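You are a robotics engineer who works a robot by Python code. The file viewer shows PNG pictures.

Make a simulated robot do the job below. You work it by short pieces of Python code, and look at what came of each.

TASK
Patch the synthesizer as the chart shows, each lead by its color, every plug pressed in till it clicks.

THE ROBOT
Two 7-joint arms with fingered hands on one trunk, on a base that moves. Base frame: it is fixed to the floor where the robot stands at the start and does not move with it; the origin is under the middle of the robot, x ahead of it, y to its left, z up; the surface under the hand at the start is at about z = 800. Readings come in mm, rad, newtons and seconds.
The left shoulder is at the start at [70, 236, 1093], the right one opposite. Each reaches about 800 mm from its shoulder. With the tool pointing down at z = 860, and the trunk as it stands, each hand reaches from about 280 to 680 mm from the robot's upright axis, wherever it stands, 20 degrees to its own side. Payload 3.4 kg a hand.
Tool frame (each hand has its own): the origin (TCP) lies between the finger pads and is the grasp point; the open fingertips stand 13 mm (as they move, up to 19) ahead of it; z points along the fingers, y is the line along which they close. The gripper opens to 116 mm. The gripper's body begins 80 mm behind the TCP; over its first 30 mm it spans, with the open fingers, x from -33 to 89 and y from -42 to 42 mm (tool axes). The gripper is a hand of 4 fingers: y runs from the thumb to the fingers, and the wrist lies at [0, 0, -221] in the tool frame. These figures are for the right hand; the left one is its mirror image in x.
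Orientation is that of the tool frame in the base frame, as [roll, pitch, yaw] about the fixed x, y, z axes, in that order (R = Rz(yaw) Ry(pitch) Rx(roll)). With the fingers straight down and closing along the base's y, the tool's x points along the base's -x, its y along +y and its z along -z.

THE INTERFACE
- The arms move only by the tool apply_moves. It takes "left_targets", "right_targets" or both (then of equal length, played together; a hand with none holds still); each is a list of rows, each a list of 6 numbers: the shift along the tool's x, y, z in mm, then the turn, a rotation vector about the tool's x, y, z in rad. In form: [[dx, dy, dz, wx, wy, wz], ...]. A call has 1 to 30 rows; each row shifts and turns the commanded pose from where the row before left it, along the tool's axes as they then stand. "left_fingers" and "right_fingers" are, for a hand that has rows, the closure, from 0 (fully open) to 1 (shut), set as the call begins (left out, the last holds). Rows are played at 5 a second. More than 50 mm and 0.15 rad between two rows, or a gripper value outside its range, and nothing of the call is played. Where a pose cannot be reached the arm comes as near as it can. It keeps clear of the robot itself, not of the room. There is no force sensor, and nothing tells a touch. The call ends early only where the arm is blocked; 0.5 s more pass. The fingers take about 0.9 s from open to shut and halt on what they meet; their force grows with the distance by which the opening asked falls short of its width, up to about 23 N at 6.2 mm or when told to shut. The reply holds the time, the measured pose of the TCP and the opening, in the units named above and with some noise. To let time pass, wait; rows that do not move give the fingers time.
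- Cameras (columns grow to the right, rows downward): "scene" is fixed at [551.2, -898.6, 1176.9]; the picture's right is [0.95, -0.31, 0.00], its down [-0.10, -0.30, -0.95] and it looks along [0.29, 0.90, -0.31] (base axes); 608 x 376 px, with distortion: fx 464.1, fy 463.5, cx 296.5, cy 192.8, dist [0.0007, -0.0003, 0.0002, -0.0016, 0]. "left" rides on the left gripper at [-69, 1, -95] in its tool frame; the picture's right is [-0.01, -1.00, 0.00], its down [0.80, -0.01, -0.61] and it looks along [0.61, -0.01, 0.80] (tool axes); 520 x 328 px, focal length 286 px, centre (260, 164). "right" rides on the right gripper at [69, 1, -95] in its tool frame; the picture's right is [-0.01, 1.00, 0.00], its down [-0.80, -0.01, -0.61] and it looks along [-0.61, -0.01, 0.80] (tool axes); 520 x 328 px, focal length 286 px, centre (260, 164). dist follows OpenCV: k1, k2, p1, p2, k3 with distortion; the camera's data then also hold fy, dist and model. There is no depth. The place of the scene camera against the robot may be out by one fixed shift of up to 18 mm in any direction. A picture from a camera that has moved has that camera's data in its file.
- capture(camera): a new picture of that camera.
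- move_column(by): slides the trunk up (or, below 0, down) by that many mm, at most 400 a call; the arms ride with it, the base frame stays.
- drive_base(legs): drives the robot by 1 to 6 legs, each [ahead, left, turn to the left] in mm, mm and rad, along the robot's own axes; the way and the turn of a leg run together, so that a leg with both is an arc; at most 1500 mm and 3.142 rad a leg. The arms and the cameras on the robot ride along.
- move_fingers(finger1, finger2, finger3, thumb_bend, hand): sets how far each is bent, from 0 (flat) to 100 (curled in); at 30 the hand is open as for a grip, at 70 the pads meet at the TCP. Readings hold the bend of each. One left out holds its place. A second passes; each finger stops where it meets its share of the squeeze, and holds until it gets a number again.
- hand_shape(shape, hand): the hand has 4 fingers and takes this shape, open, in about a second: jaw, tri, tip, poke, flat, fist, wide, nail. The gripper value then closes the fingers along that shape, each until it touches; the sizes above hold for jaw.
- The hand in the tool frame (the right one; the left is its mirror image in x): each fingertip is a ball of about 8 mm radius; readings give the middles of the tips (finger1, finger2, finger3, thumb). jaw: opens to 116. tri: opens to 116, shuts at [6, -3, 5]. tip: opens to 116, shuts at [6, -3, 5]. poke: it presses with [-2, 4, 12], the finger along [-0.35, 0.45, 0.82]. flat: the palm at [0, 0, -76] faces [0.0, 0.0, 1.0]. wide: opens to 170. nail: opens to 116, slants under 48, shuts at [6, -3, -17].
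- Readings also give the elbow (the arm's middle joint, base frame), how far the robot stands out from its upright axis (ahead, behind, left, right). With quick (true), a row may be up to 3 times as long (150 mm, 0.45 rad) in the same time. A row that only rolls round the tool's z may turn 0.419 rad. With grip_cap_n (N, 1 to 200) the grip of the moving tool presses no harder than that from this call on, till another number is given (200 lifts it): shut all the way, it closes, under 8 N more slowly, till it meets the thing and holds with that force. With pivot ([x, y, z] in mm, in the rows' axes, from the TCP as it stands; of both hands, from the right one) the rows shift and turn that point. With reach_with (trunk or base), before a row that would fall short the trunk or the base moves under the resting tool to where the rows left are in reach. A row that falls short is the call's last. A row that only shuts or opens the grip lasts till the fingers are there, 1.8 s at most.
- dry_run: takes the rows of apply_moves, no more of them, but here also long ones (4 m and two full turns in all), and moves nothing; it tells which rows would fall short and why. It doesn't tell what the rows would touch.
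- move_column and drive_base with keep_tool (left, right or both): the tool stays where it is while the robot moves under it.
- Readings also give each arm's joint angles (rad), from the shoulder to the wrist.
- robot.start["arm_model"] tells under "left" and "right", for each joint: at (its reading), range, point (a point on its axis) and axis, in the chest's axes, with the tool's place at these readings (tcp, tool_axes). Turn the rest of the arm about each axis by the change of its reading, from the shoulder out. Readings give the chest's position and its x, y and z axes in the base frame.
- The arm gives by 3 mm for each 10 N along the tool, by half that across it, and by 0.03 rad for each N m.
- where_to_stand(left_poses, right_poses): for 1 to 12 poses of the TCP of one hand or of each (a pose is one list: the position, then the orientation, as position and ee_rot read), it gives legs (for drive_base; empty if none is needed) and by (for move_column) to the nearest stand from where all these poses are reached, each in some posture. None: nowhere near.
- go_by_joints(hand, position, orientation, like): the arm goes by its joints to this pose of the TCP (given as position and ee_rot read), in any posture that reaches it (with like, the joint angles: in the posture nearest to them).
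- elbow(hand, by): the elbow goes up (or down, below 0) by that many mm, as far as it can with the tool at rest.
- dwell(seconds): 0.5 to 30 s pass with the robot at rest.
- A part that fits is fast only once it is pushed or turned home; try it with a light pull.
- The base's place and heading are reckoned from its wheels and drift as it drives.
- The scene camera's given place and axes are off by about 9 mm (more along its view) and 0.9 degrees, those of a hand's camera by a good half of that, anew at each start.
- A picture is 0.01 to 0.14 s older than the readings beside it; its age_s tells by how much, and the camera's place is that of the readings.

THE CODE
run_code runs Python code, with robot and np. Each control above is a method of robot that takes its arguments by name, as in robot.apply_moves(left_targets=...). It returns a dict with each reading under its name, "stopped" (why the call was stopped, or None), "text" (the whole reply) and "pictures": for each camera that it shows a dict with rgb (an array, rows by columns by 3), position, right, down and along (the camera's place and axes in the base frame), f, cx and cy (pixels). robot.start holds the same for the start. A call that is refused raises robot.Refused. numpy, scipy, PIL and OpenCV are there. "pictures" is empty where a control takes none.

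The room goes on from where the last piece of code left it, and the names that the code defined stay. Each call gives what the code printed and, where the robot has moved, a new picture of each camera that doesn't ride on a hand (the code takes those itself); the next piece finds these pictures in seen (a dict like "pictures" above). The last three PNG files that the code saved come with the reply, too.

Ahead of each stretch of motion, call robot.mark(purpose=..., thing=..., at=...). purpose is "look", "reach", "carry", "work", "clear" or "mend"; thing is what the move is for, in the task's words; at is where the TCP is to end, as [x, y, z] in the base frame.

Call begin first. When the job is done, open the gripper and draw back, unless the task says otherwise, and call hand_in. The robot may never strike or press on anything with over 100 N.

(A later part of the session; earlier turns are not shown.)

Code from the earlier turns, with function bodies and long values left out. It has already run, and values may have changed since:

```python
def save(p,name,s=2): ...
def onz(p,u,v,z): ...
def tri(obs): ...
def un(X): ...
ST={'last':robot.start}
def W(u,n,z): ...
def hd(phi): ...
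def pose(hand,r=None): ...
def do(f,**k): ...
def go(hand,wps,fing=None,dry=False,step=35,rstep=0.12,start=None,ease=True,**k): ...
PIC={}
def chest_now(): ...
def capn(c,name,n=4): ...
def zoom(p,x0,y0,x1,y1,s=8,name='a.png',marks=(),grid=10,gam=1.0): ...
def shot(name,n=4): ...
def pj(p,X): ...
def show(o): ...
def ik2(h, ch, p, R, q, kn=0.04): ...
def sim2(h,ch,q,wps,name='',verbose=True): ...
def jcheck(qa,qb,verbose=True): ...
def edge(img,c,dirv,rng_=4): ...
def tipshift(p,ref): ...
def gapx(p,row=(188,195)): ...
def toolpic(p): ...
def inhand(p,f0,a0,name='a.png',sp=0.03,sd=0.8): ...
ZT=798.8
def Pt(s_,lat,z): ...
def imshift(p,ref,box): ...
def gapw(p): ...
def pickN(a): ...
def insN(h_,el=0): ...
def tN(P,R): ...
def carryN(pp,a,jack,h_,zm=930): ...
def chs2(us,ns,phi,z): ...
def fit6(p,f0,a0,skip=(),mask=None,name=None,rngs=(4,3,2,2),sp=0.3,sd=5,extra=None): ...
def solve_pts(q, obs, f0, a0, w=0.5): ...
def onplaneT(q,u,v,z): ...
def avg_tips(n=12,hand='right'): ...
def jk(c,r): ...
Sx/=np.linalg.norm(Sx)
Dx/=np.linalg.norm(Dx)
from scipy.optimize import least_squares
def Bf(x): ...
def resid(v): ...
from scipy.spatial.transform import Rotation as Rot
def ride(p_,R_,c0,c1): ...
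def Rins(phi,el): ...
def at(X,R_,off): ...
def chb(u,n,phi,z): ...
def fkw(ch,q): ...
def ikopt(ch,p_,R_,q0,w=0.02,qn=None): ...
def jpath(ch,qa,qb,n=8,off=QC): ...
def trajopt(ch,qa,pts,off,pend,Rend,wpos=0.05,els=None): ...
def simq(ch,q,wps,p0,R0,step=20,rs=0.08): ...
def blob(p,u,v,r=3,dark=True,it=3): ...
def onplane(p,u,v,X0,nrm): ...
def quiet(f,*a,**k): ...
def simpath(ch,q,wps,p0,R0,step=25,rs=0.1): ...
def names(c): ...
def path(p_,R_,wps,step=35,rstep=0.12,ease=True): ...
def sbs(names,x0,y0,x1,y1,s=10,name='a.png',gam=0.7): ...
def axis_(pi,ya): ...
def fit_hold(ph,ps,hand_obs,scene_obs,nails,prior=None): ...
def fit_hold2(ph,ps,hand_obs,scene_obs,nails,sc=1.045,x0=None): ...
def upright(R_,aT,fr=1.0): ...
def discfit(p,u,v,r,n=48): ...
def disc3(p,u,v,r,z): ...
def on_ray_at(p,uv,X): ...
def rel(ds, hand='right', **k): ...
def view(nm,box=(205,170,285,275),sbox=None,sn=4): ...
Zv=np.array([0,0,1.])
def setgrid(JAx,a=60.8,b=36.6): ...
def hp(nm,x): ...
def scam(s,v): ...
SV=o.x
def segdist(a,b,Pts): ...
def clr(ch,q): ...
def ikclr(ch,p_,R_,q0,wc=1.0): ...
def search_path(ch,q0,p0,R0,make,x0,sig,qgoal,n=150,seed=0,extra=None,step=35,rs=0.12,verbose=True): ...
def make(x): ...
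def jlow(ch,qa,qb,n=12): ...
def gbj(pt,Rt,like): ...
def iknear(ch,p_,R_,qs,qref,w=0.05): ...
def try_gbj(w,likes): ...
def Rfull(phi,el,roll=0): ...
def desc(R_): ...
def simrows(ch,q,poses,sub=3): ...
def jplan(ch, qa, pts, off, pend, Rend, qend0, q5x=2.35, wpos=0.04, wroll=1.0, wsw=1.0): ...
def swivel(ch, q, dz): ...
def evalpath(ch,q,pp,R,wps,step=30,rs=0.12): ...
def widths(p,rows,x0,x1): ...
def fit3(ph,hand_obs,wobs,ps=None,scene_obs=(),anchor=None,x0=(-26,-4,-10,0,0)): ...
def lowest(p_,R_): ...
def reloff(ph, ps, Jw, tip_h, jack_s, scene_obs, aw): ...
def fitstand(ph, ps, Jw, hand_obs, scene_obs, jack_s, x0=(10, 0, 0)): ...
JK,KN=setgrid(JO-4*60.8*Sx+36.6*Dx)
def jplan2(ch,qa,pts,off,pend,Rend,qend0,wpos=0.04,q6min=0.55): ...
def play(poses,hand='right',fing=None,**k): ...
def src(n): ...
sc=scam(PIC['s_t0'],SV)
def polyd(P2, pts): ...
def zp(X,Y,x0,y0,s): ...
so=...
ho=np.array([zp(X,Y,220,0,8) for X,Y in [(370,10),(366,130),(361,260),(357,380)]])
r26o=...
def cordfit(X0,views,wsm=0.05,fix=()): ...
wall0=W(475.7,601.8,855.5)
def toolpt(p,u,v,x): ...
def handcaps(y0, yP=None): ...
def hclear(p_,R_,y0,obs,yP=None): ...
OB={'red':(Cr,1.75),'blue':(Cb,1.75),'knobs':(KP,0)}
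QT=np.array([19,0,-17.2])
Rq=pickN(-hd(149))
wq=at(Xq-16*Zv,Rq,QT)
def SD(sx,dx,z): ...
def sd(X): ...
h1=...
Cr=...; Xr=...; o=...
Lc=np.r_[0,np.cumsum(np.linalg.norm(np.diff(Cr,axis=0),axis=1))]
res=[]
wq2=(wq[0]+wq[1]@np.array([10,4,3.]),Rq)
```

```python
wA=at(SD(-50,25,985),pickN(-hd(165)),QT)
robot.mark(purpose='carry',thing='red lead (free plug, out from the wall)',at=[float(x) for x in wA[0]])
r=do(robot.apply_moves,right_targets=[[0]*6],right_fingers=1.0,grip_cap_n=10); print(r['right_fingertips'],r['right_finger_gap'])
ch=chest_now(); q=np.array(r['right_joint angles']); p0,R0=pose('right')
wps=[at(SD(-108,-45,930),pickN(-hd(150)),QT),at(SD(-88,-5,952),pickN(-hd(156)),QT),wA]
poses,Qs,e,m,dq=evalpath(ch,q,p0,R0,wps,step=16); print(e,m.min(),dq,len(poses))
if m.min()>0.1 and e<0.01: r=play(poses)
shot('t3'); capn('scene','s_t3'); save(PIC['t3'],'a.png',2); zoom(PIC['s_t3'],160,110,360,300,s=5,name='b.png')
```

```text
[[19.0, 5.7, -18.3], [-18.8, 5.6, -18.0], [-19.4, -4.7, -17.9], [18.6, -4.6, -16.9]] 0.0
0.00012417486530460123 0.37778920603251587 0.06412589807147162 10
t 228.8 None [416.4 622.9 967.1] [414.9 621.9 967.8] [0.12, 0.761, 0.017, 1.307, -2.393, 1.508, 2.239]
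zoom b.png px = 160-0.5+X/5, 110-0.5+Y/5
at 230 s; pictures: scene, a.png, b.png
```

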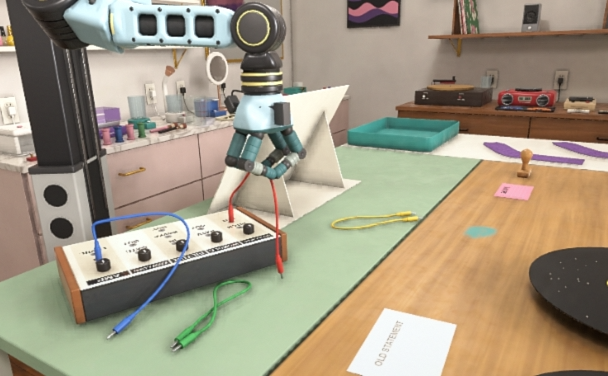

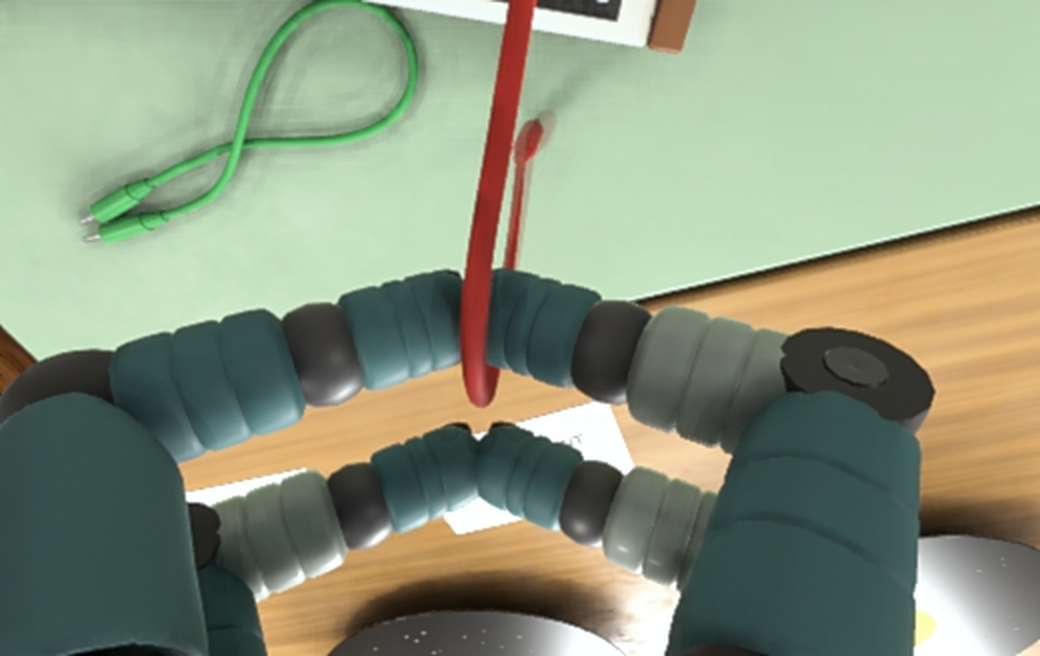

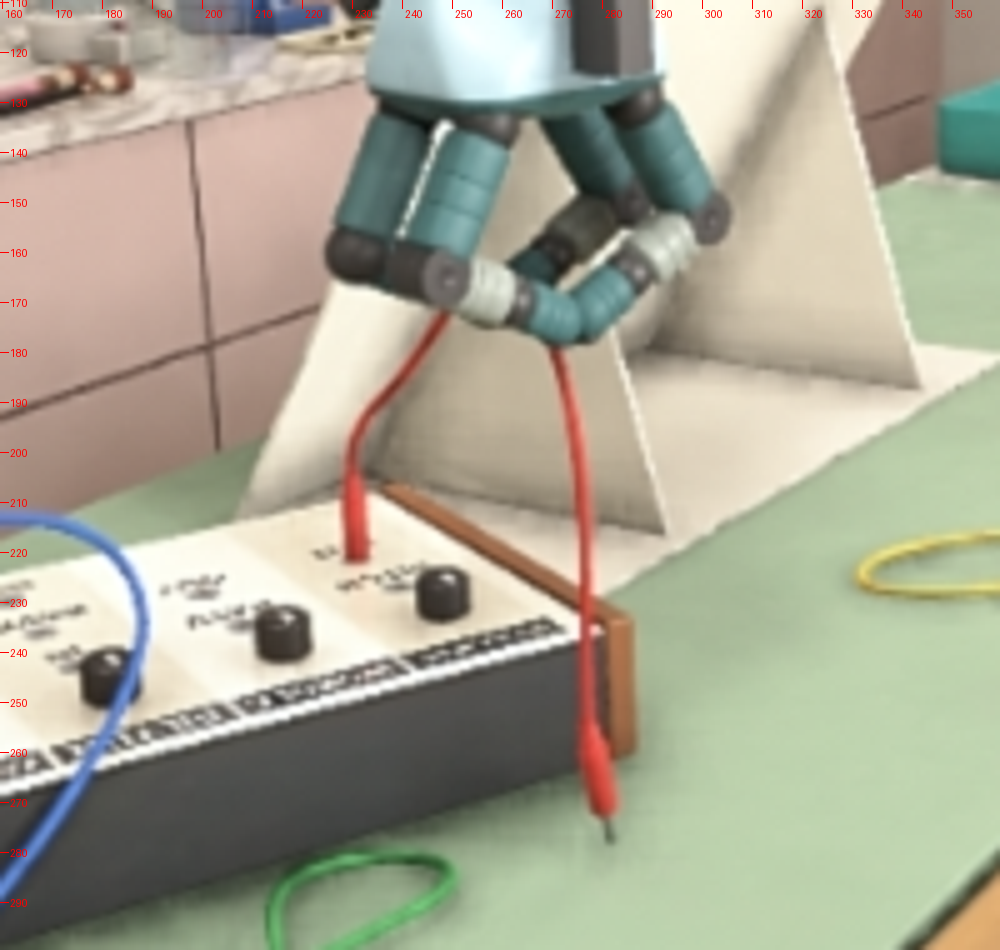

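```python
shot('t4'); capn('scene','s_t4'); zoom(PIC['s_t4'],240,220,320,300,s=10,name='b.png'); zoom(PIC['t4'],225,40,305,120,s=10,name='a.png')
def boxclear(p_,R_,y0,yP=None):
    best=(1e9,'')
    for a,b,r,n in handcaps(y0,yP):
        X=p_+(a+np.linspace(0,1,6)[:,None]*(b-a))@R_.T-wall0
        d=np.stack([np.maximum(np.maximum(X@Sx-12.5,-341-X@Sx),0),np.maximum(np.maximum(X@Dx,-192-X@Dx),0),np.maximum(X[:,2]-2.5,0)],1)
        dd=np.linalg.norm(d,axis=1).min()-r
        if dd<best[0]: best=(round(dd,1),n)
    return best
ch=chest_now(); q=np.array(ST['last']['right_joint angles'])
for psi,tp in [(-15,(410,705)),(0,(430,705)),(15,(440,715)),(25,(450,715)),(40,(455,715)),(25,(470,725)),(40,(490,730))]:
    T_=W(*tp,ZT); Q_=T_-68*hd(psi); Q_[2]=ZT+12; R_=pickN(hd(psi)); w=at(Q_,R_,QT)
    out=[]
    for dz in (0,60,100,140):
        c2=(ch[0]-dz*Zv,ch[1]); qq,e,m=iknear(c2,*w,q,q); out.append((dz,round(e,2),qq[3].round(2)))
    print(psi,tp,'Q',sd(Q_),boxclear(*w,17.5),'dist to Ra %.0f'%np.linalg.norm(T_-JK['oout']-34*Zv),out)
```

```text
zoom b.png px = 240-0.5+X/10, 220-0.5+Y/10
zoom a.png px = 225-0.5+X/10, 40-0.5+Y/10
-15 (410, 705) Q [-28.   54.2 810.8] (np.float64(18.9), 'cam') dist to Ra 253 [(0, np.float64(7.71), np.float64(0.2)), (60, np.float64(1.12), np.float64(0.2)), (100, np.float64(0.0), np.float64(0.67)), (140, np.float64(0.0), np.float64(0.92))]
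0 (430, 705) Q [-26.8  51.1 810.8] (np.float64(17.0), 'Q+p') dist to Ra 248 [(0, np.float64(7.46), np.float64(0.2)), (60, np.float64(0.87), np.float64(0.2)), (100, np.float64(0.0), np.float64(0.7)), (140, np.float64(0.0), np.float64(0.93))]
15 (440, 715) Q [-28.5  65.5 810.8] (np.float64(14.9), 'Q+p') dist to Ra 255 [(0, np.float64(9.02), np.float64(0.2)), (60, np.float64(2.5), np.float64(0.2)), (100, np.float64(0.0), np.float64(0.53)), (140, np.float64(0.0), np.float64(0.83))]
25 (450, 715) Q [-27.8  69.6 810.8] (np.float64(11.4), 'Q+p') dist to Ra 254 [(0, np.float64(9.41), np.float64(0.2)), (60, np.float64(2.9), np.float64(0.2)), (100, np.float64(0.0), np.float64(0.47)), (140, np.float64(0.0), np.float64(0.8))]
40 (455, 715) Q [-32.9  82.5 810.8] (np.float64(15.9), 'Q+p') dist to Ra 253 [(0, np.float64(10.35), np.float64(0.2)), (60, np.float64(3.88), np.float64(0.2)), (100, np.float64(0.09), np.float64(0.2)), (140, np.float64(0.0), np.float64(0.72))]
25 (470, 725) Q [ -5.5  70.3 810.8] (np.float64(19.3), 'Q+p') dist to Ra 261 [(0, np.float64(10.76), np.float64(0.2)), (60, np.float64(4.3), np.float64(0.2)), (100, np.float64(0.52), np.float64(0.2)), (140, np.float64(0.0), np.float64(0.68))]
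40 (490, 730) Q [  5.2  81.4 810.8] (np.float64(20.1), 'Q+p') dist to Ra 265 [(0, np.float64(12.4), np.float64(0.2)), (60, np.float64(6.02), np.float64(0.2)), (100, np.float64(2.28), np.float64(0.2)), (140, np.float64(0.0), np.float64(0.49))]
at 230 s; pictures: b.png, a.png
```

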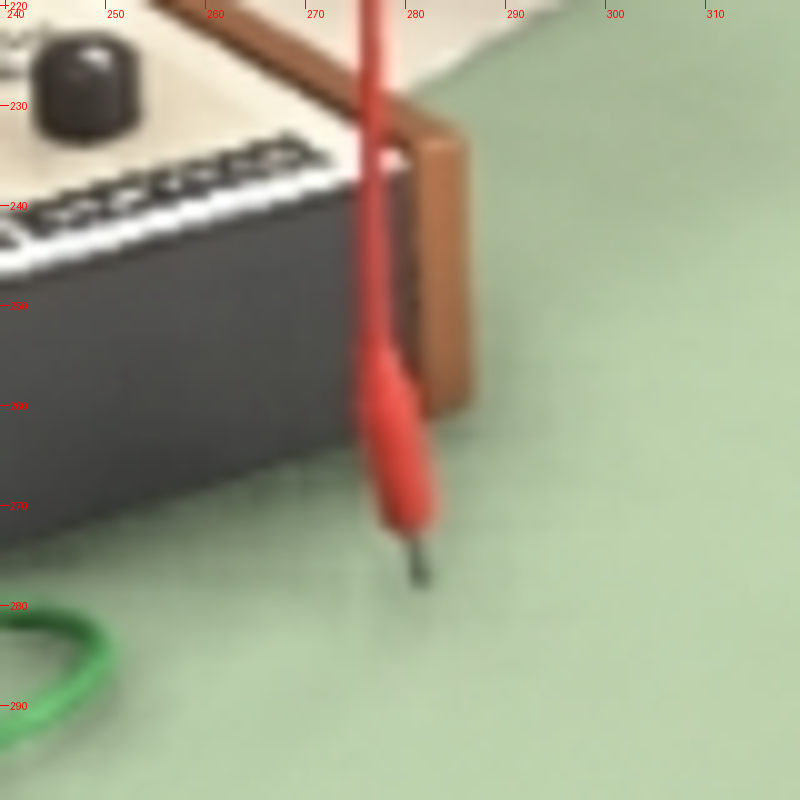

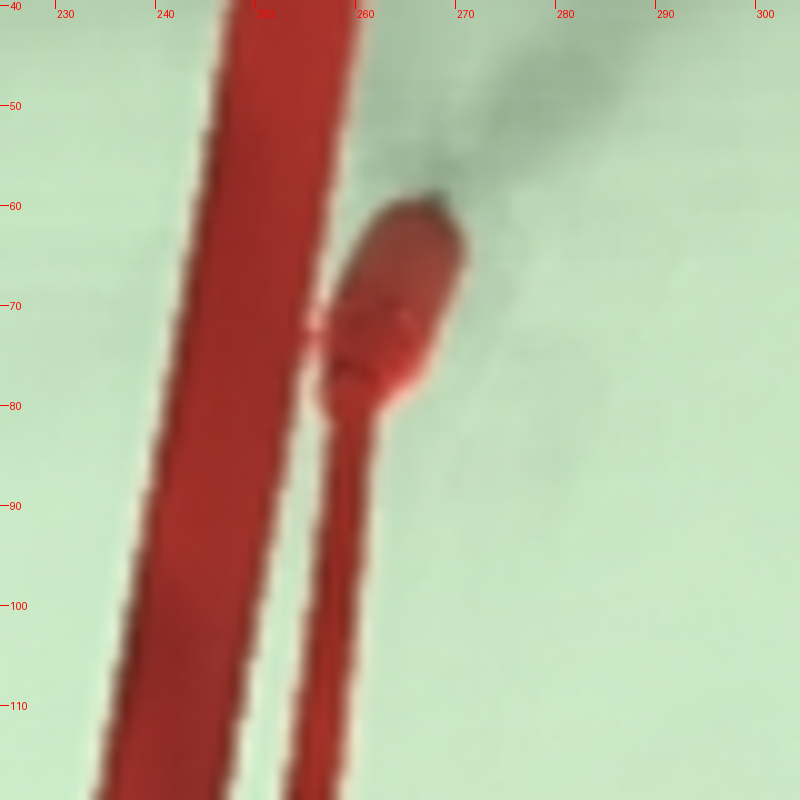

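```python
sc4=scam(PIC['s_t4'],SV)
Xt,res_=tri([(sc4,281.6,278),(PIC['t4'],267.5,59.5)]); p0,R0=pose('right'); ring=p0+R0@QT
print(un(Xt).round(1),res_,'ring',un(ring).round(1),'off',un(Xt-ring).round(1))
off=Xt-ring; off[2]=0
T_=W(437,708,0); r1=T_-off; r1[2]=958; print('ring target',un(r1).round(1),sd(r1),np.linalg.norm(r1-JK['oout']-34*Zv),np.linalg.norm(ring-JK['oout']-34*Zv))
Rl=pickN(-hd(180))
w1=at(r1,pickN(-hd(175)),QT)
ch=chest_now(); q=np.array(ST['last']['right_joint angles'])
poses,Qs,e,m,dq=evalpath(ch,q,p0,R0,[at(r1*0.6+ring*0.4+4*Zv,pickN(-hd(171)),QT),w1],step=12); print(e,m.min(),dq,len(poses),Qs[-1].round(2))
robot.mark(purpose='carry',thing='red lead (lay its free plug clear of the wall)',at=[float(x) for x in w1[0]])
if m.min()>0.1 and e<0.01: r=play(poses)
capn('scene','s_t5',2); shot('t5',2); zoom(PIC['s_t5'],200,130,400,320,s=5,name='b.png'); save(PIC['t5'],'a.png',2)
```

```text
[430.5 633.1 801.5] [array([ 0.8, -0.2]), array([-1.1, -0.9])] ring [421.3 604.5 984.2] off [   9.2   28.5 -182.7]
ring target [427.8 679.5 958. ] [-10.9  90.6 958. ] 217.87792665162874 168.35939720416795
3.6721527375093766e-05 0.356753950334205 0.17318331760181116 8 [ 0.74  0.62 -0.22  0.44 -2.51  1.27  1.77]
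t 231.8 None [424.7 698.1 940.8] [426.2 698.4 940.8] [0.703, 0.639, -0.222, 0.508, -2.484, 1.29, 1.791]
zoom b.png px = 200-0.5+X/5, 130-0.5+Y/5
at 233 s; pictures: scene, b.png, a.png
```

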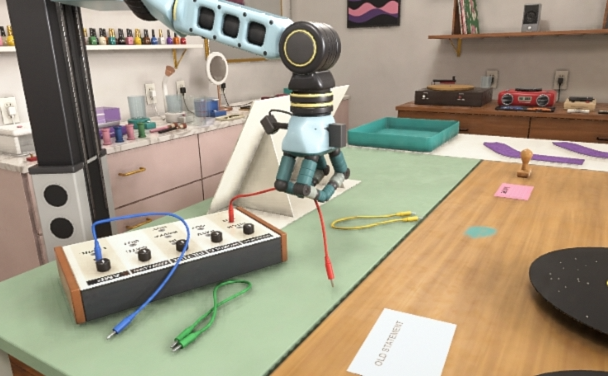

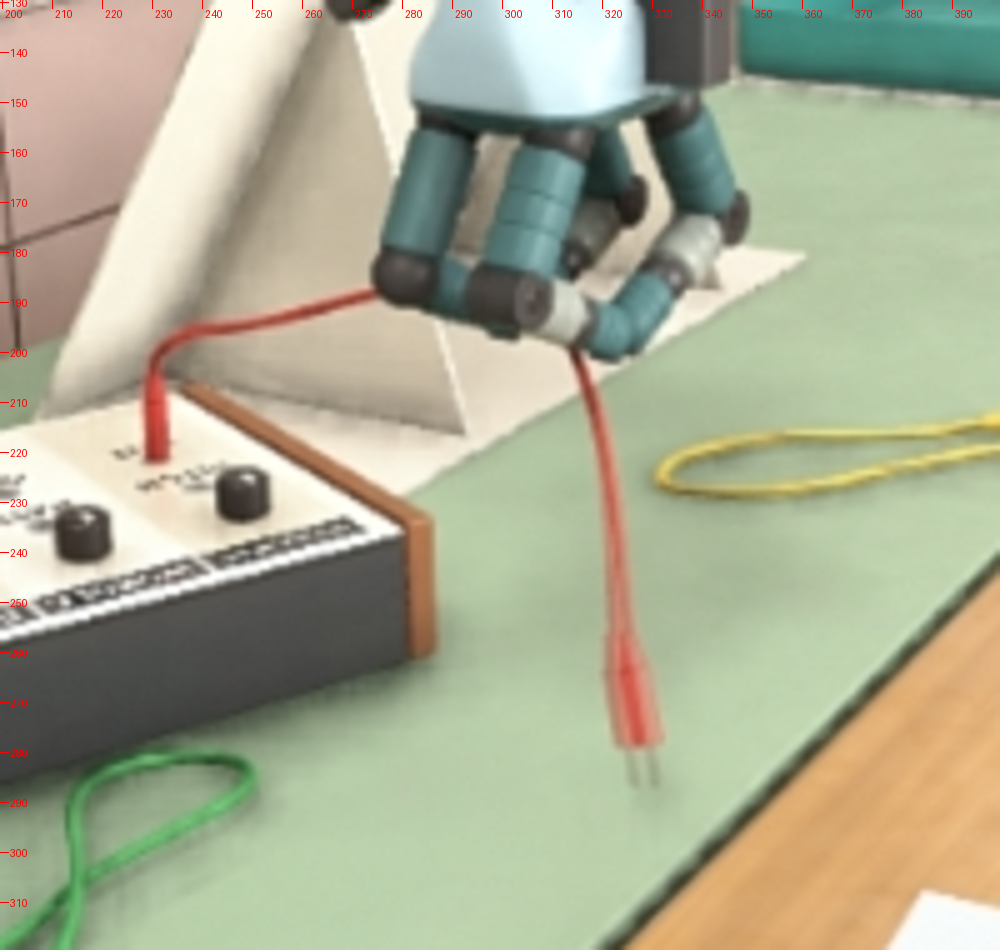

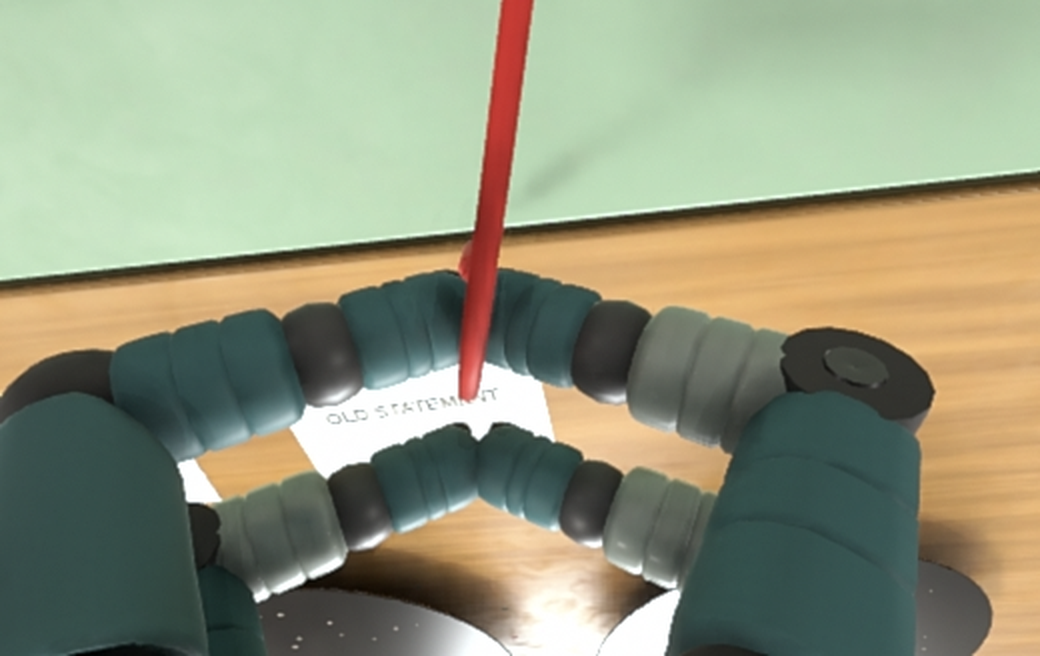

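```python
capn('scene','s_t6',3); shot('t6',3); zoom(PIC['s_t6'],290,230,370,310,s=10,name='b.png'); zoom(PIC['t6'],200,90,280,170,s=10,name='a.png')
sc6=scam(PIC['s_t6'],SV)
for z in (800,810,820,830): 
    X=onz(sc6,328,286.5,z); print(z,un(X).round(1),pj(PIC['t6'],X).round(1))
```

```text
zoom b.png px = 290-0.5+X/10, 230-0.5+Y/10
zoom a.png px = 200-0.5+X/10, 90-0.5+Y/10
800 [445.7 709.6 800. ] [273.   72.6]
810 [430.2 718.3 810. ] [255.5  89. ]
820 [414.7 726.9 820. ] [237.8 105.6]
830 [399.2 735.6 830. ] [219.9 122.5]
at 233 s; pictures: b.png, a.png
```

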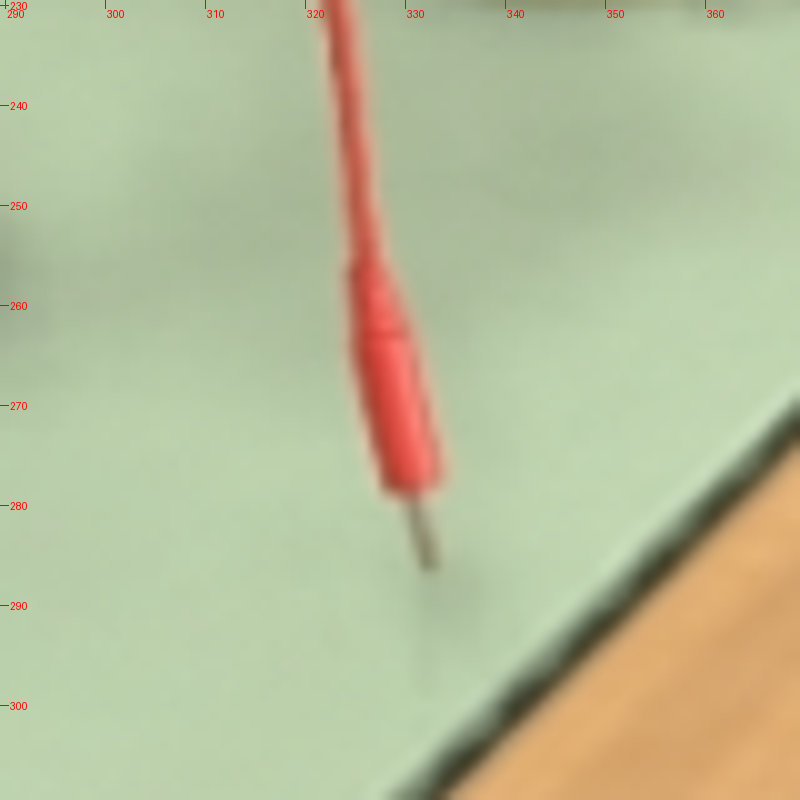

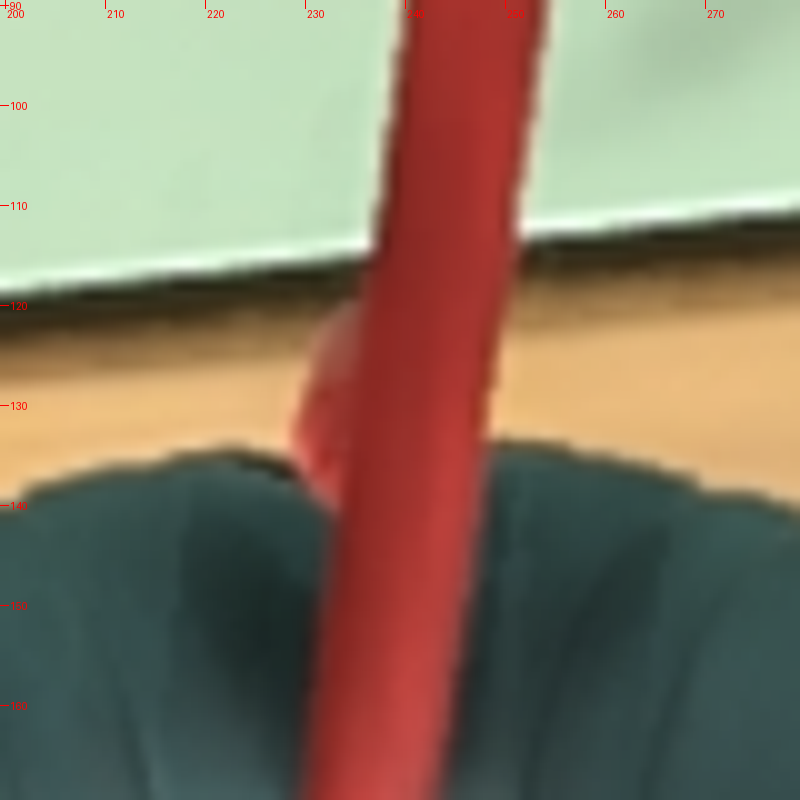

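```python
Rl=pickN(-hd(183))
wps=[at(W(442,657,946),Rl,QT),at(W(442,652,932),Rl,QT),at(W(434,622,912),Rl,QT),at(W(430,600,890),Rl,QT)]
print(hclear(*wps[-1],20,OB),boxclear(*wps[-1],20))
ch=chest_now(); q=np.array(ST['last']['right_joint angles']); p0,R0=pose('right')
poses,Qs,e,m,dq=evalpath(ch,q,p0,R0,wps,step=9); print(e,m.min(),dq,len(poses),Qs[-1].round(2))
robot.mark(purpose='carry',thing='red lead (lay its free plug clear of the wall)',at=[float(x) for x in wps[-1][0]])
if m.min()>0.1 and e<0.01: r=play(poses)
capn('scene','s_t7',2); shot('t7',2); zoom(PIC['s_t7'],200,130,400,320,s=5,name='b.png'); save(PIC['t7'],'a.png',2)
```

```text
{'red': (np.float64(42.1), 'Q-d'), 'blue': (np.float64(76.6), 'Q-p'), 'knobs': (np.float64(34.1), 'Q+d')} (np.float64(22.5), 'Q+n')
0.00019478412010202437 0.3754731641297009 0.08630206682115993 14 [ 0.29  0.64 -0.18  0.91 -2.43  1.23  1.85]
t 236.2 None [433.  619.4 871.9] [431.  619.  872.8] [0.279, 0.654, -0.197, 0.927, -2.41, 1.232, 1.861]
zoom b.png px = 200-0.5+X/5, 130-0.5+Y/5
at 236 s; pictures: scene, b.png, a.png
```

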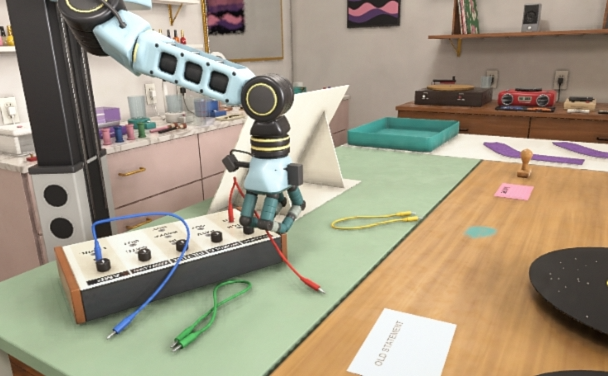

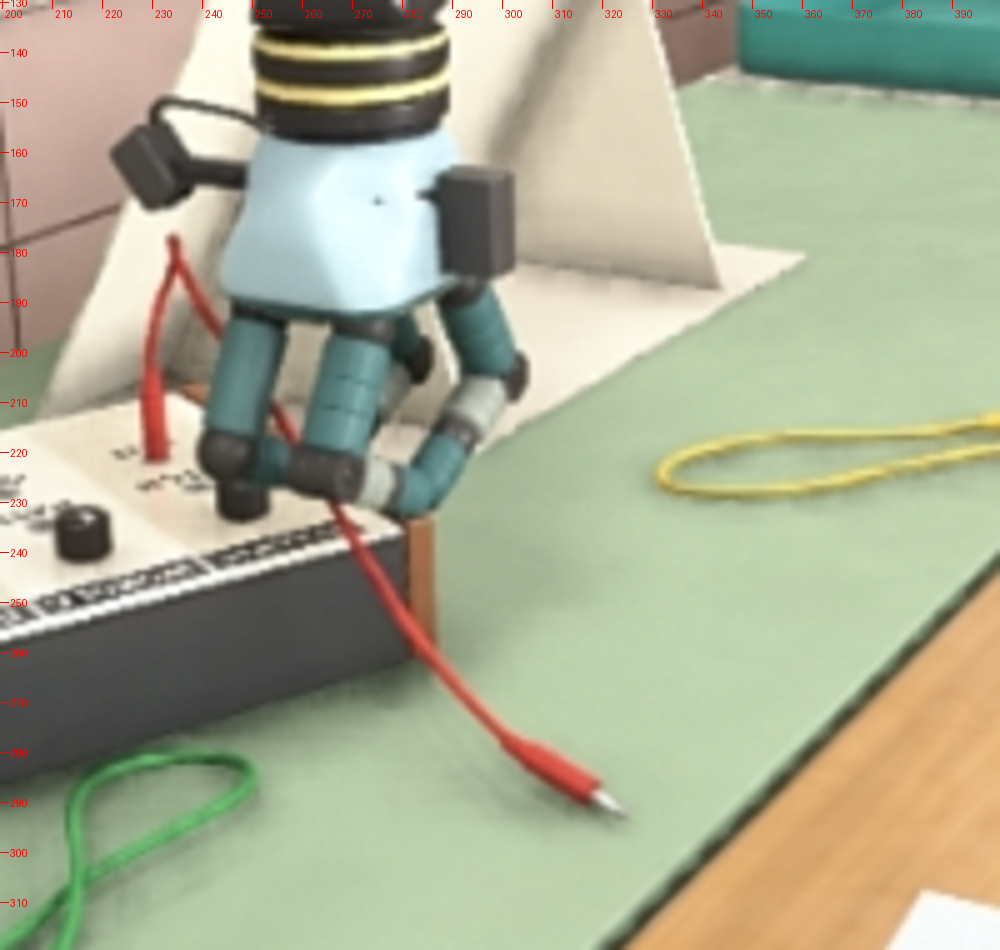

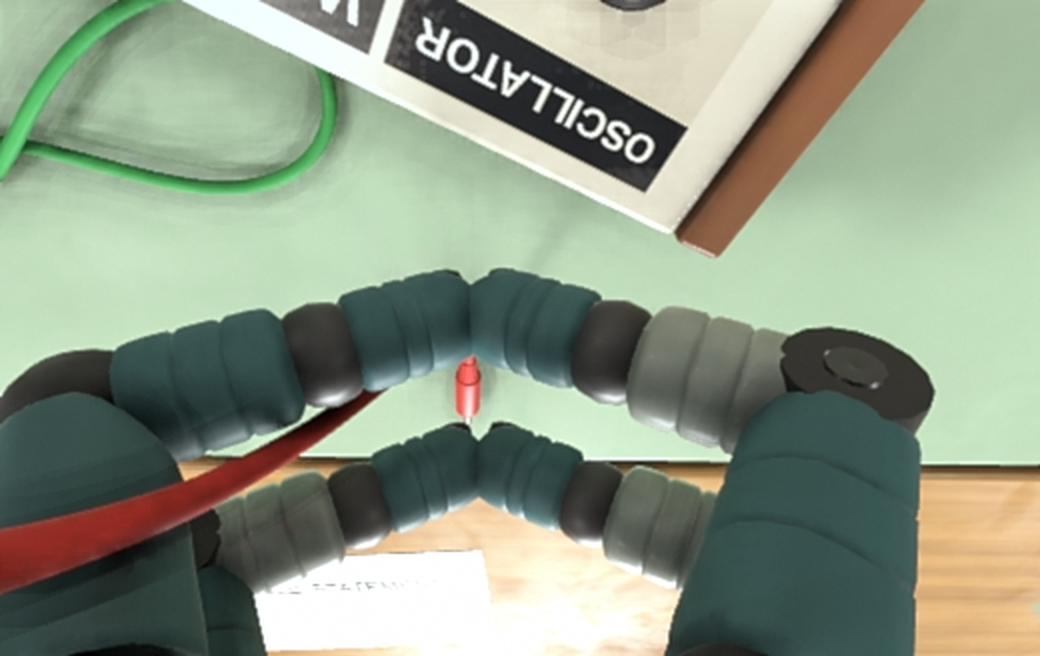

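```python
p0,R0=pose('right')
robot.mark(purpose='reach',thing='red lead, free plug',at=[float(x) for x in at(W(433,640,815),Rl,QT)[0]])
r=go('right',[(p0+W(-6,10,3)-W(0,0,0),R0)],fing=0.6,step=4,ease=False)
capn('scene','s_t8',2); shot('t8',2); zoom(PIC['s_t8'],170,130,370,320,s=5,name='b.png'); save(PIC['t8'],'a.png',2)
```

```text
t 237.6 stopped None base [459.0, 373.7, -0.29] chest [459.2, 377.7, 1420.5]
right p [ 727.9 -220.6  876.1] un [426.86 629.52 876.1 ] gap 46.6 q [0.325, 0.656, -0.201, 0.862, -2.403, 1.227, 1.82] elb un [ 361.76  357.15 1220.8 ]
 err [-0.03 -0.15  1.2 ] [ 0.09  0.08 -0.  ]
zoom b.png px = 170-0.5+X/5, 130-0.5+Y/5
at 240 s; pictures: scene, b.png, a.png
```

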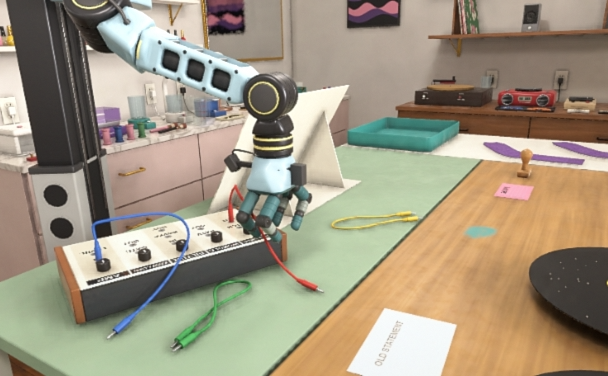

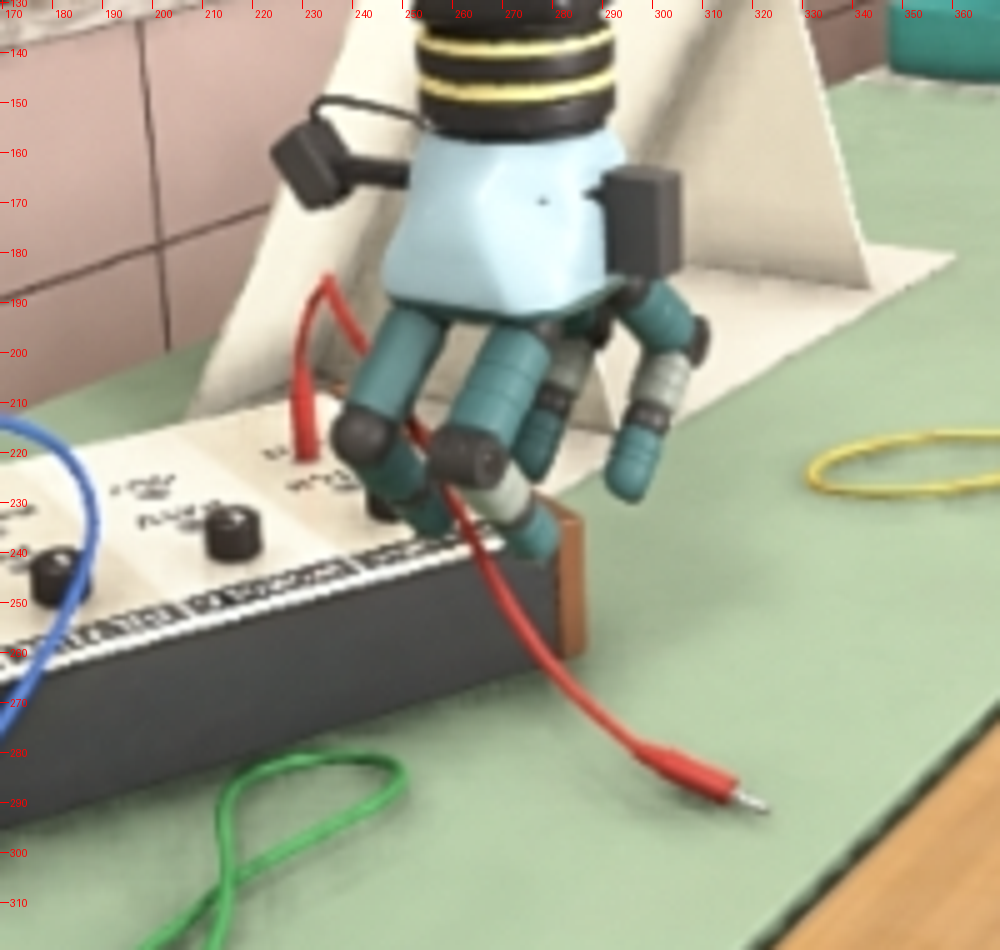

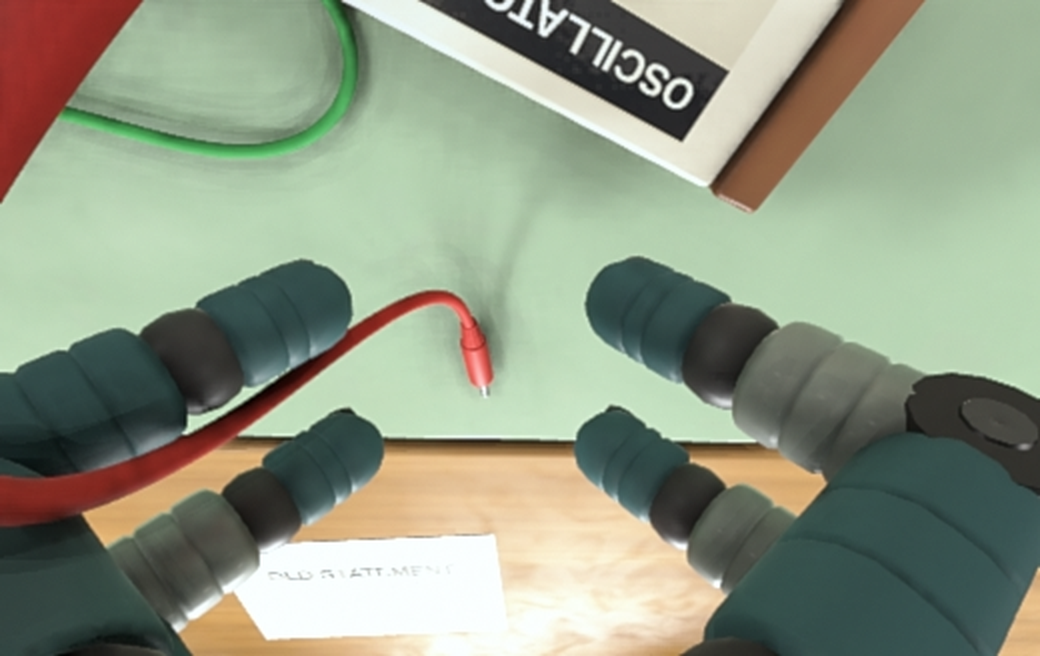

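```python
p0,R0=pose('right')
robot.mark(purpose='clear',thing='red lead cord',at=[float(x) for x in p0+W(-25,0,45)-W(0,0,0)])
r=go('right',[(p0+W(-12,0,8)-W(0,0,0),R0),(p0+W(-25,0,45)-W(0,0,0),R0)],fing=0.4,step=12)
capn('scene','s_t9',2); shot('t9',2); zoom(PIC['s_t9'],170,130,370,320,s=5,name='b.png'); save(PIC['t9'],'a.png',2)
```

```text
t 241.9 stopped None base [459.0, 373.7, -0.29] chest [458.9, 377.7, 1420.5]
right p [ 707.4 -236.8  919.6] un [400.73 629.21 919.6 ] gap 69.5 q [0.192, 0.777, -0.127, 1.091, -2.328, 1.335, 1.868] elb un [ 323.05  348.07 1231.7 ]
 err [-1.07 -0.47 -1.5 ] [-0.33  0.02  0.17]
zoom b.png px = 170-0.5+X/5, 130-0.5+Y/5
at 242 s; pictures: scene, b.png, a.png
```

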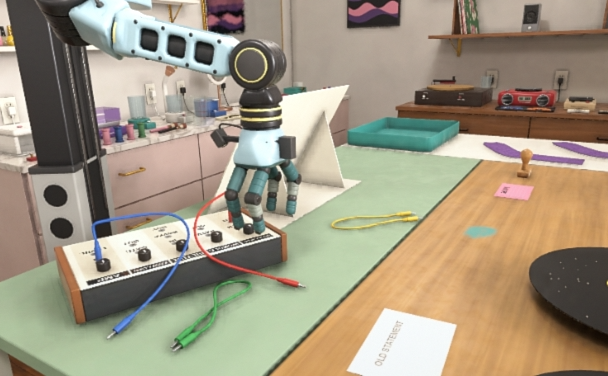

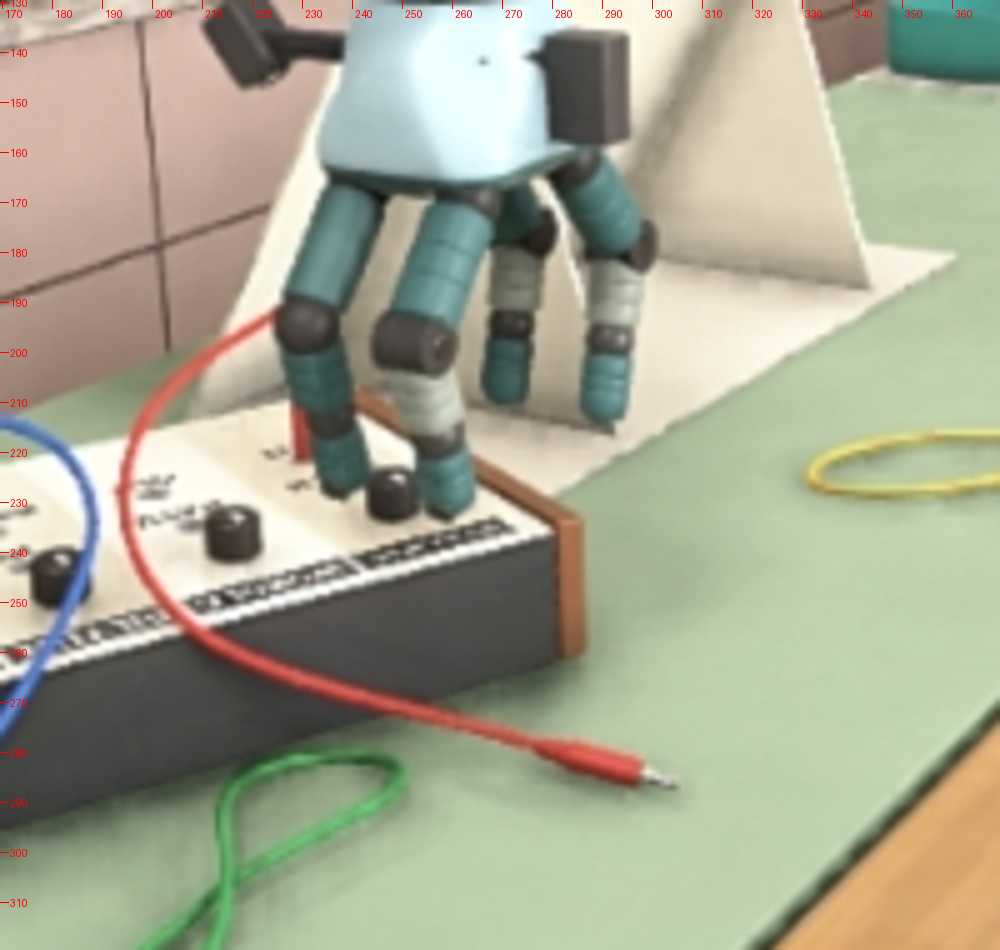

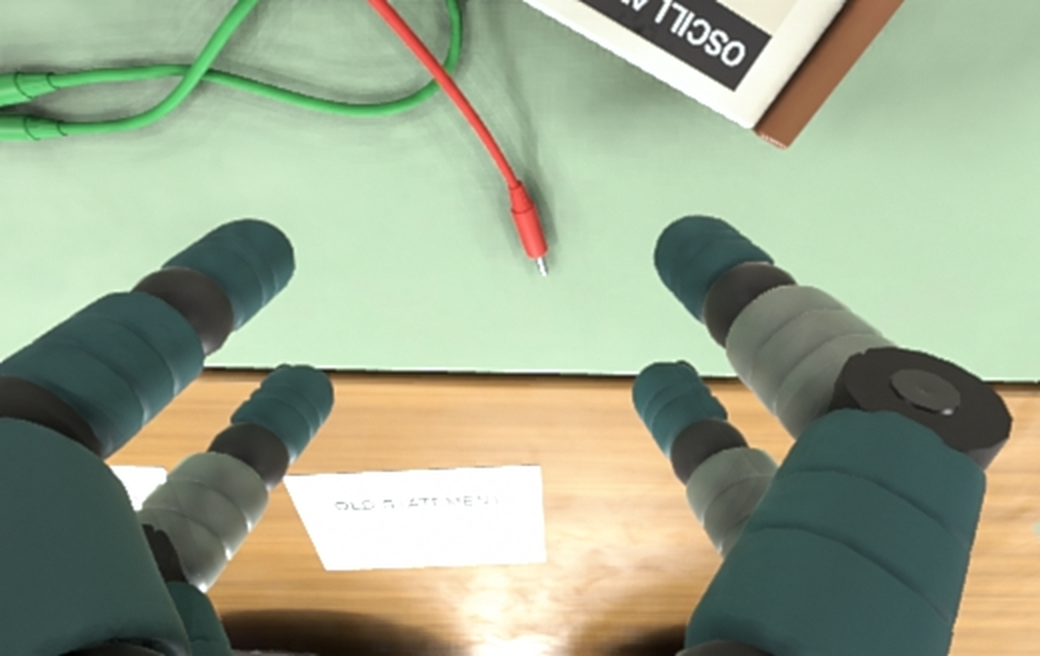

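```python
capn('scene','s_t9',4); shot('t9',4); zoom(PIC['s_t9'],230,255,320,300,s=12,name='b.png',grid=5); zoom(PIC['t9'],205,40,295,150,s=9,name='a.png',grid=5)
```

```text
zoom b.png px = 230-0.5+X/12, 255-0.5+Y/12
zoom a.png px = 205-0.5+X/9, 40-0.5+Y/9
at 242 s; pictures: b.png, a.png
```

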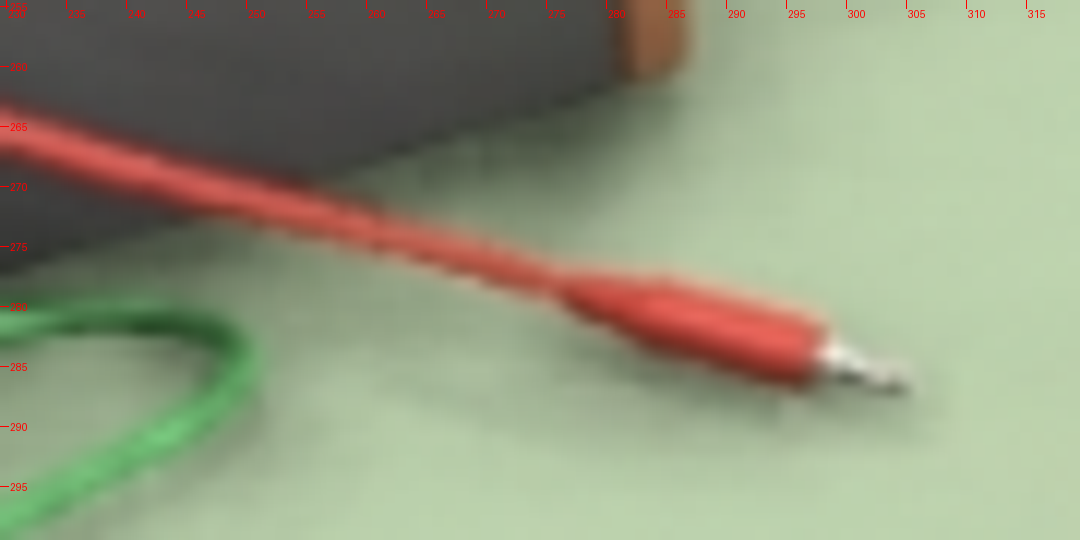

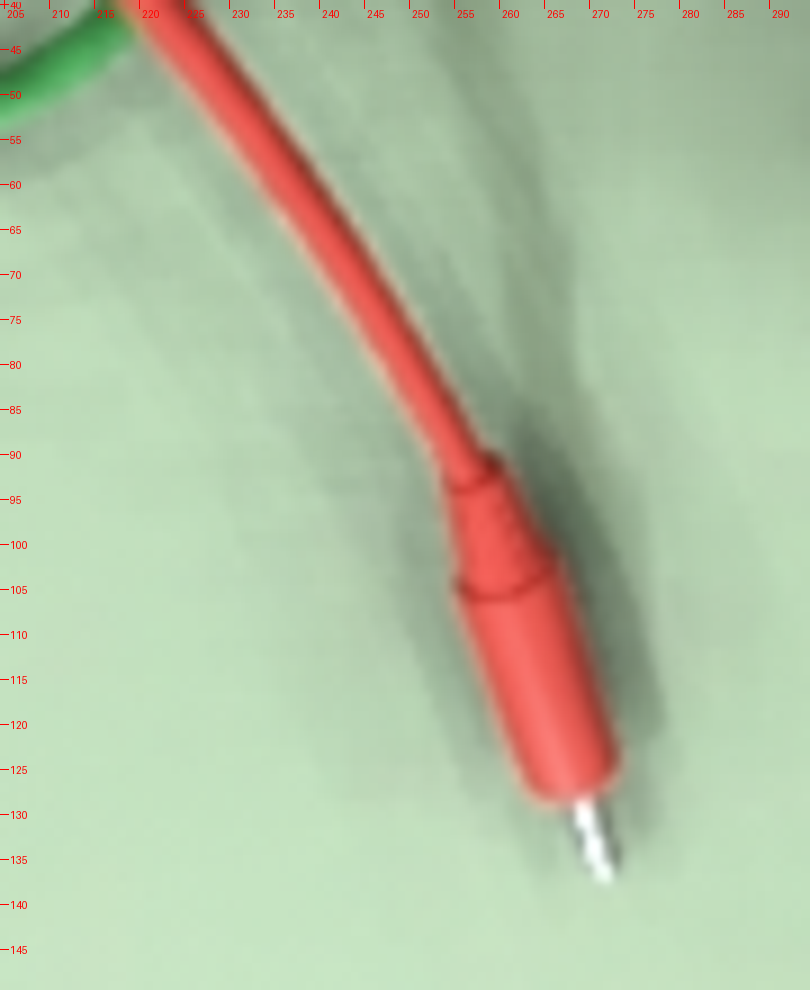

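```python
s9=scam(PIC['s_t9'],SV); h9=PIC['t9']
pts={'tip':((902,383),(603,872)),'front':((815,352),(572,775)),'sh':((655,312),(505,572)),'rel':((560,288),(472,470))}
P3={}
for k,(a,b) in pts.items():
    X,e=tri([(s9,*zp(*a,230,255,12)),(h9,*zp(*b,205,40,9))]); P3[k]=X; print(k,un(X).round(1),sd(X),e)
def cordpts(ph,hp,ps,sp):
    # points of the cord: hand-picture pixels against the scene polyline
    out=[]; sp=np.array(sp)
    for u_,v_ in hp:
        o=least_squares(lambda z:polyd(sp,[pj(ps,onz(ph,u_,v_,z[0]))]),[815.]); out.append(onz(ph,u_,v_,o.x[0]))
    return np.array(out)
C9=cordpts(h9,[zp(*a,205,40,9) for a in [(472,470),(420,370),(360,272),(300,185),(235,100),(160,8)]],s9,[zp(*a,230,255,12) for a in [(560,288),(450,255),(340,222),(200,185),(100,155),(0,122)]])
for X in C9: print(un(X).round(1),sd(X),np.linalg.norm(X-C9[0]).round(1))
```

```text
tip [422.9 682.6 804.6] [-14.1  95.5 804.6] [array([ 1. , -0.7]), array([-1.4, -1.6])]
front [419.4 671.  807.2] [-22.2  86.4 807.2] [array([ 0.8, -0.5]), array([-1. , -1.2])]
sh [412.4 649.9 810.1] [-37.3  70.2 810.1] [array([ 0.5, -0.2]), array([-0.6, -0.8])]
rel [408.4 638.8 812.9] [-45.6  61.7 812.9] [array([ 1.1, -0.5]), array([-1.6, -1.9])]
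[409.7 640.  813.3] [-44.   62.3 813.3] 0.0
[405.1 631.5 813.7] [-51.7  56.5 813.7] 9.7
[400.2 622.5 817. ] [-59.9  50.4 817. ] 20.2
[395.7 615.1 820. ] [-67.1  45.6 820. ] 29.3
[391.2 608.3 822.8] [-74.   41.3 822.8] 37.9
[386.3 601.5 825.8] [-81.3  37.2 825.8] 46.7
at 242 s; pictures: none, as the robot has not moved
```

```python
Xtip=onz(h9,*zp(603,872,205,40,9),800.7); offs=pj(s9,Xtip)-np.array(zp(902,383,230,255,12)); print(un(Xtip),offs)
for k,(a,b) in pts.items():
    X,e=tri([(s9,*(np.array(zp(*a,230,255,12))+offs)),(h9,*zp(*b,205,40,9))]); P3[k]=X; print(k,un(X).round(1),sd(X),e,np.linalg.norm(X-Xtip).round(1))
C9=cordpts(h9,[zp(*a,205,40,9) for a in [(472,470),(420,370),(360,272),(300,185),(235,100),(160,8)]],s9,[np.array(zp(*a,230,255,12))+offs for a in [(560,288),(450,255),(340,222),(200,185),(100,155),(0,122)]])
for X in C9: print(un(X).round(1),sd(X),np.linalg.norm(X-C9[0]).round(1))
Qc=C9[1]*0.3+C9[2]*0.7; Pc=(P3['front']+P3['sh'])/2
def tableclear(p_,R_,y0):
    best=(1e9,'')
    for a,b,r,n in handcaps(y0):
        z=min((p_+R_@a)[2],(p_+R_@b)[2])-r-ZT
        if z<best[0]: best=(round(z,1),n)
    return best
CG=np.array([19,0,-10.5])
for psi in (5,10,15,22):
  for roll in (0,8,15):
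    R_=pickN(hd(psi))@Rot.from_rotvec([0,np.radians(0),0]).as_matrix()
    R_=Rot.from_rotvec(hd(psi)*np.radians(roll)).as_matrix()@R_
    pit=Rot.from_rotvec(R_[:,1]*np.radians(-8)).as_matrix()@R_
    w=at(Qc,pit,CG); print(psi,roll,un(pit[:,2]).round(2),boxclear(*w,17.5),tableclear(*w,17.5),(pit.T@(Pc-w[0])).round(1))
```

```text
[424.52 686.62 800.7 ] [3.83 1.76]
tip [424.5 686.6 800.7] [-10.9  98.4 800.7] [array([ 0., -0.]), array([0., 0.])] 0.0
front [421.  674.9 803.3] [-19.1  89.3 803.3] [array([-0.3,  0.2]), array([0.5, 0.6])] 12.5
sh [414.1 653.6 806.2] [-34.3  72.8 806.2] [array([-0.8,  0.3]), array([1.1, 1.4])] 35.1
rel [410.1 642.3 809. ] [-42.6  64.2 809. ] [array([-0.3,  0.1]), array([0.4, 0.5])] 47.4
[409.7 641.7 809.5] [-43.2  63.8 809.5] 0.0
[405.1 631.9 812.6] [-51.5  56.9 812.6] 11.2
[400.2 622.9 815.9] [-59.7  50.8 815.9] 22.0
[395.7 615.5 818.8] [-67.   45.9 818.8] 31.2
[391.1 608.7 821.6] [-74.   41.7 821.6] 39.8
[386.1 601.8 824.6] [-81.3  37.5 824.6] 48.7
5 0 [ 0.01  0.14 -0.99] (np.float64(6.3), 'Q+p') (np.float64(11.1), 'Q+n') [-19.1  12.5   5.1]
5 8 [ 0.15  0.13 -0.98] (np.float64(8.8), 'Q+p') (np.float64(9.3), 'Q-n') [-18.8  10.9   6.7]
5 15 [ 0.27  0.12 -0.96] (np.float64(11.7), 'Q+p') (np.float64(7.7), 'Q-n') [-18.7   9.4   7.9]
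10 0 [ 0.02  0.14 -0.99] (np.float64(2.1), 'Q+p') (np.float64(11.1), 'Q+n') [-20.    8.9   5.2]
10 8 [ 0.16  0.11 -0.98] (np.float64(5.0), 'Q+p') (np.float64(9.3), 'Q-n') [-19.8   7.4   6.3]
10 15 [ 0.28  0.09 -0.96] (np.float64(8.3), 'Q+p') (np.float64(7.7), 'Q-n') [-19.7   6.    7.2]
15 0 [ 0.04  0.13 -0.99] (np.float64(-1.7), 'Q+p') (np.float64(11.1), 'Q+n') [-20.6   5.3   5.3]
15 8 [ 0.17  0.1  -0.98] (np.float64(1.5), 'Q+p') (np.float64(9.3), 'Q-n') [-20.5   3.9   5.9]
15 15 [ 0.28  0.07 -0.96] (np.float64(5.2), 'Q+p') (np.float64(7.7), 'Q-n') [-20.5   2.5   6.3]
22 0 [ 0.05  0.13 -0.99] (np.float64(-6.6), 'Q+p') (np.float64(11.1), 'Q+n') [-20.9   0.3   5.3]
22 8 [ 0.18  0.08 -0.98] (np.float64(-2.9), 'Q+p') (np.float64(9.3), 'Q-n') [-20.9  -1.2   5.3]
22 15 [ 0.29  0.03 -0.96] (np.float64(1.3), 'Q+p') (np.float64(7.7), 'Q-n') [-21.   -2.4   5.1]
at 242 s; pictures: none, as the robot has not moved
```

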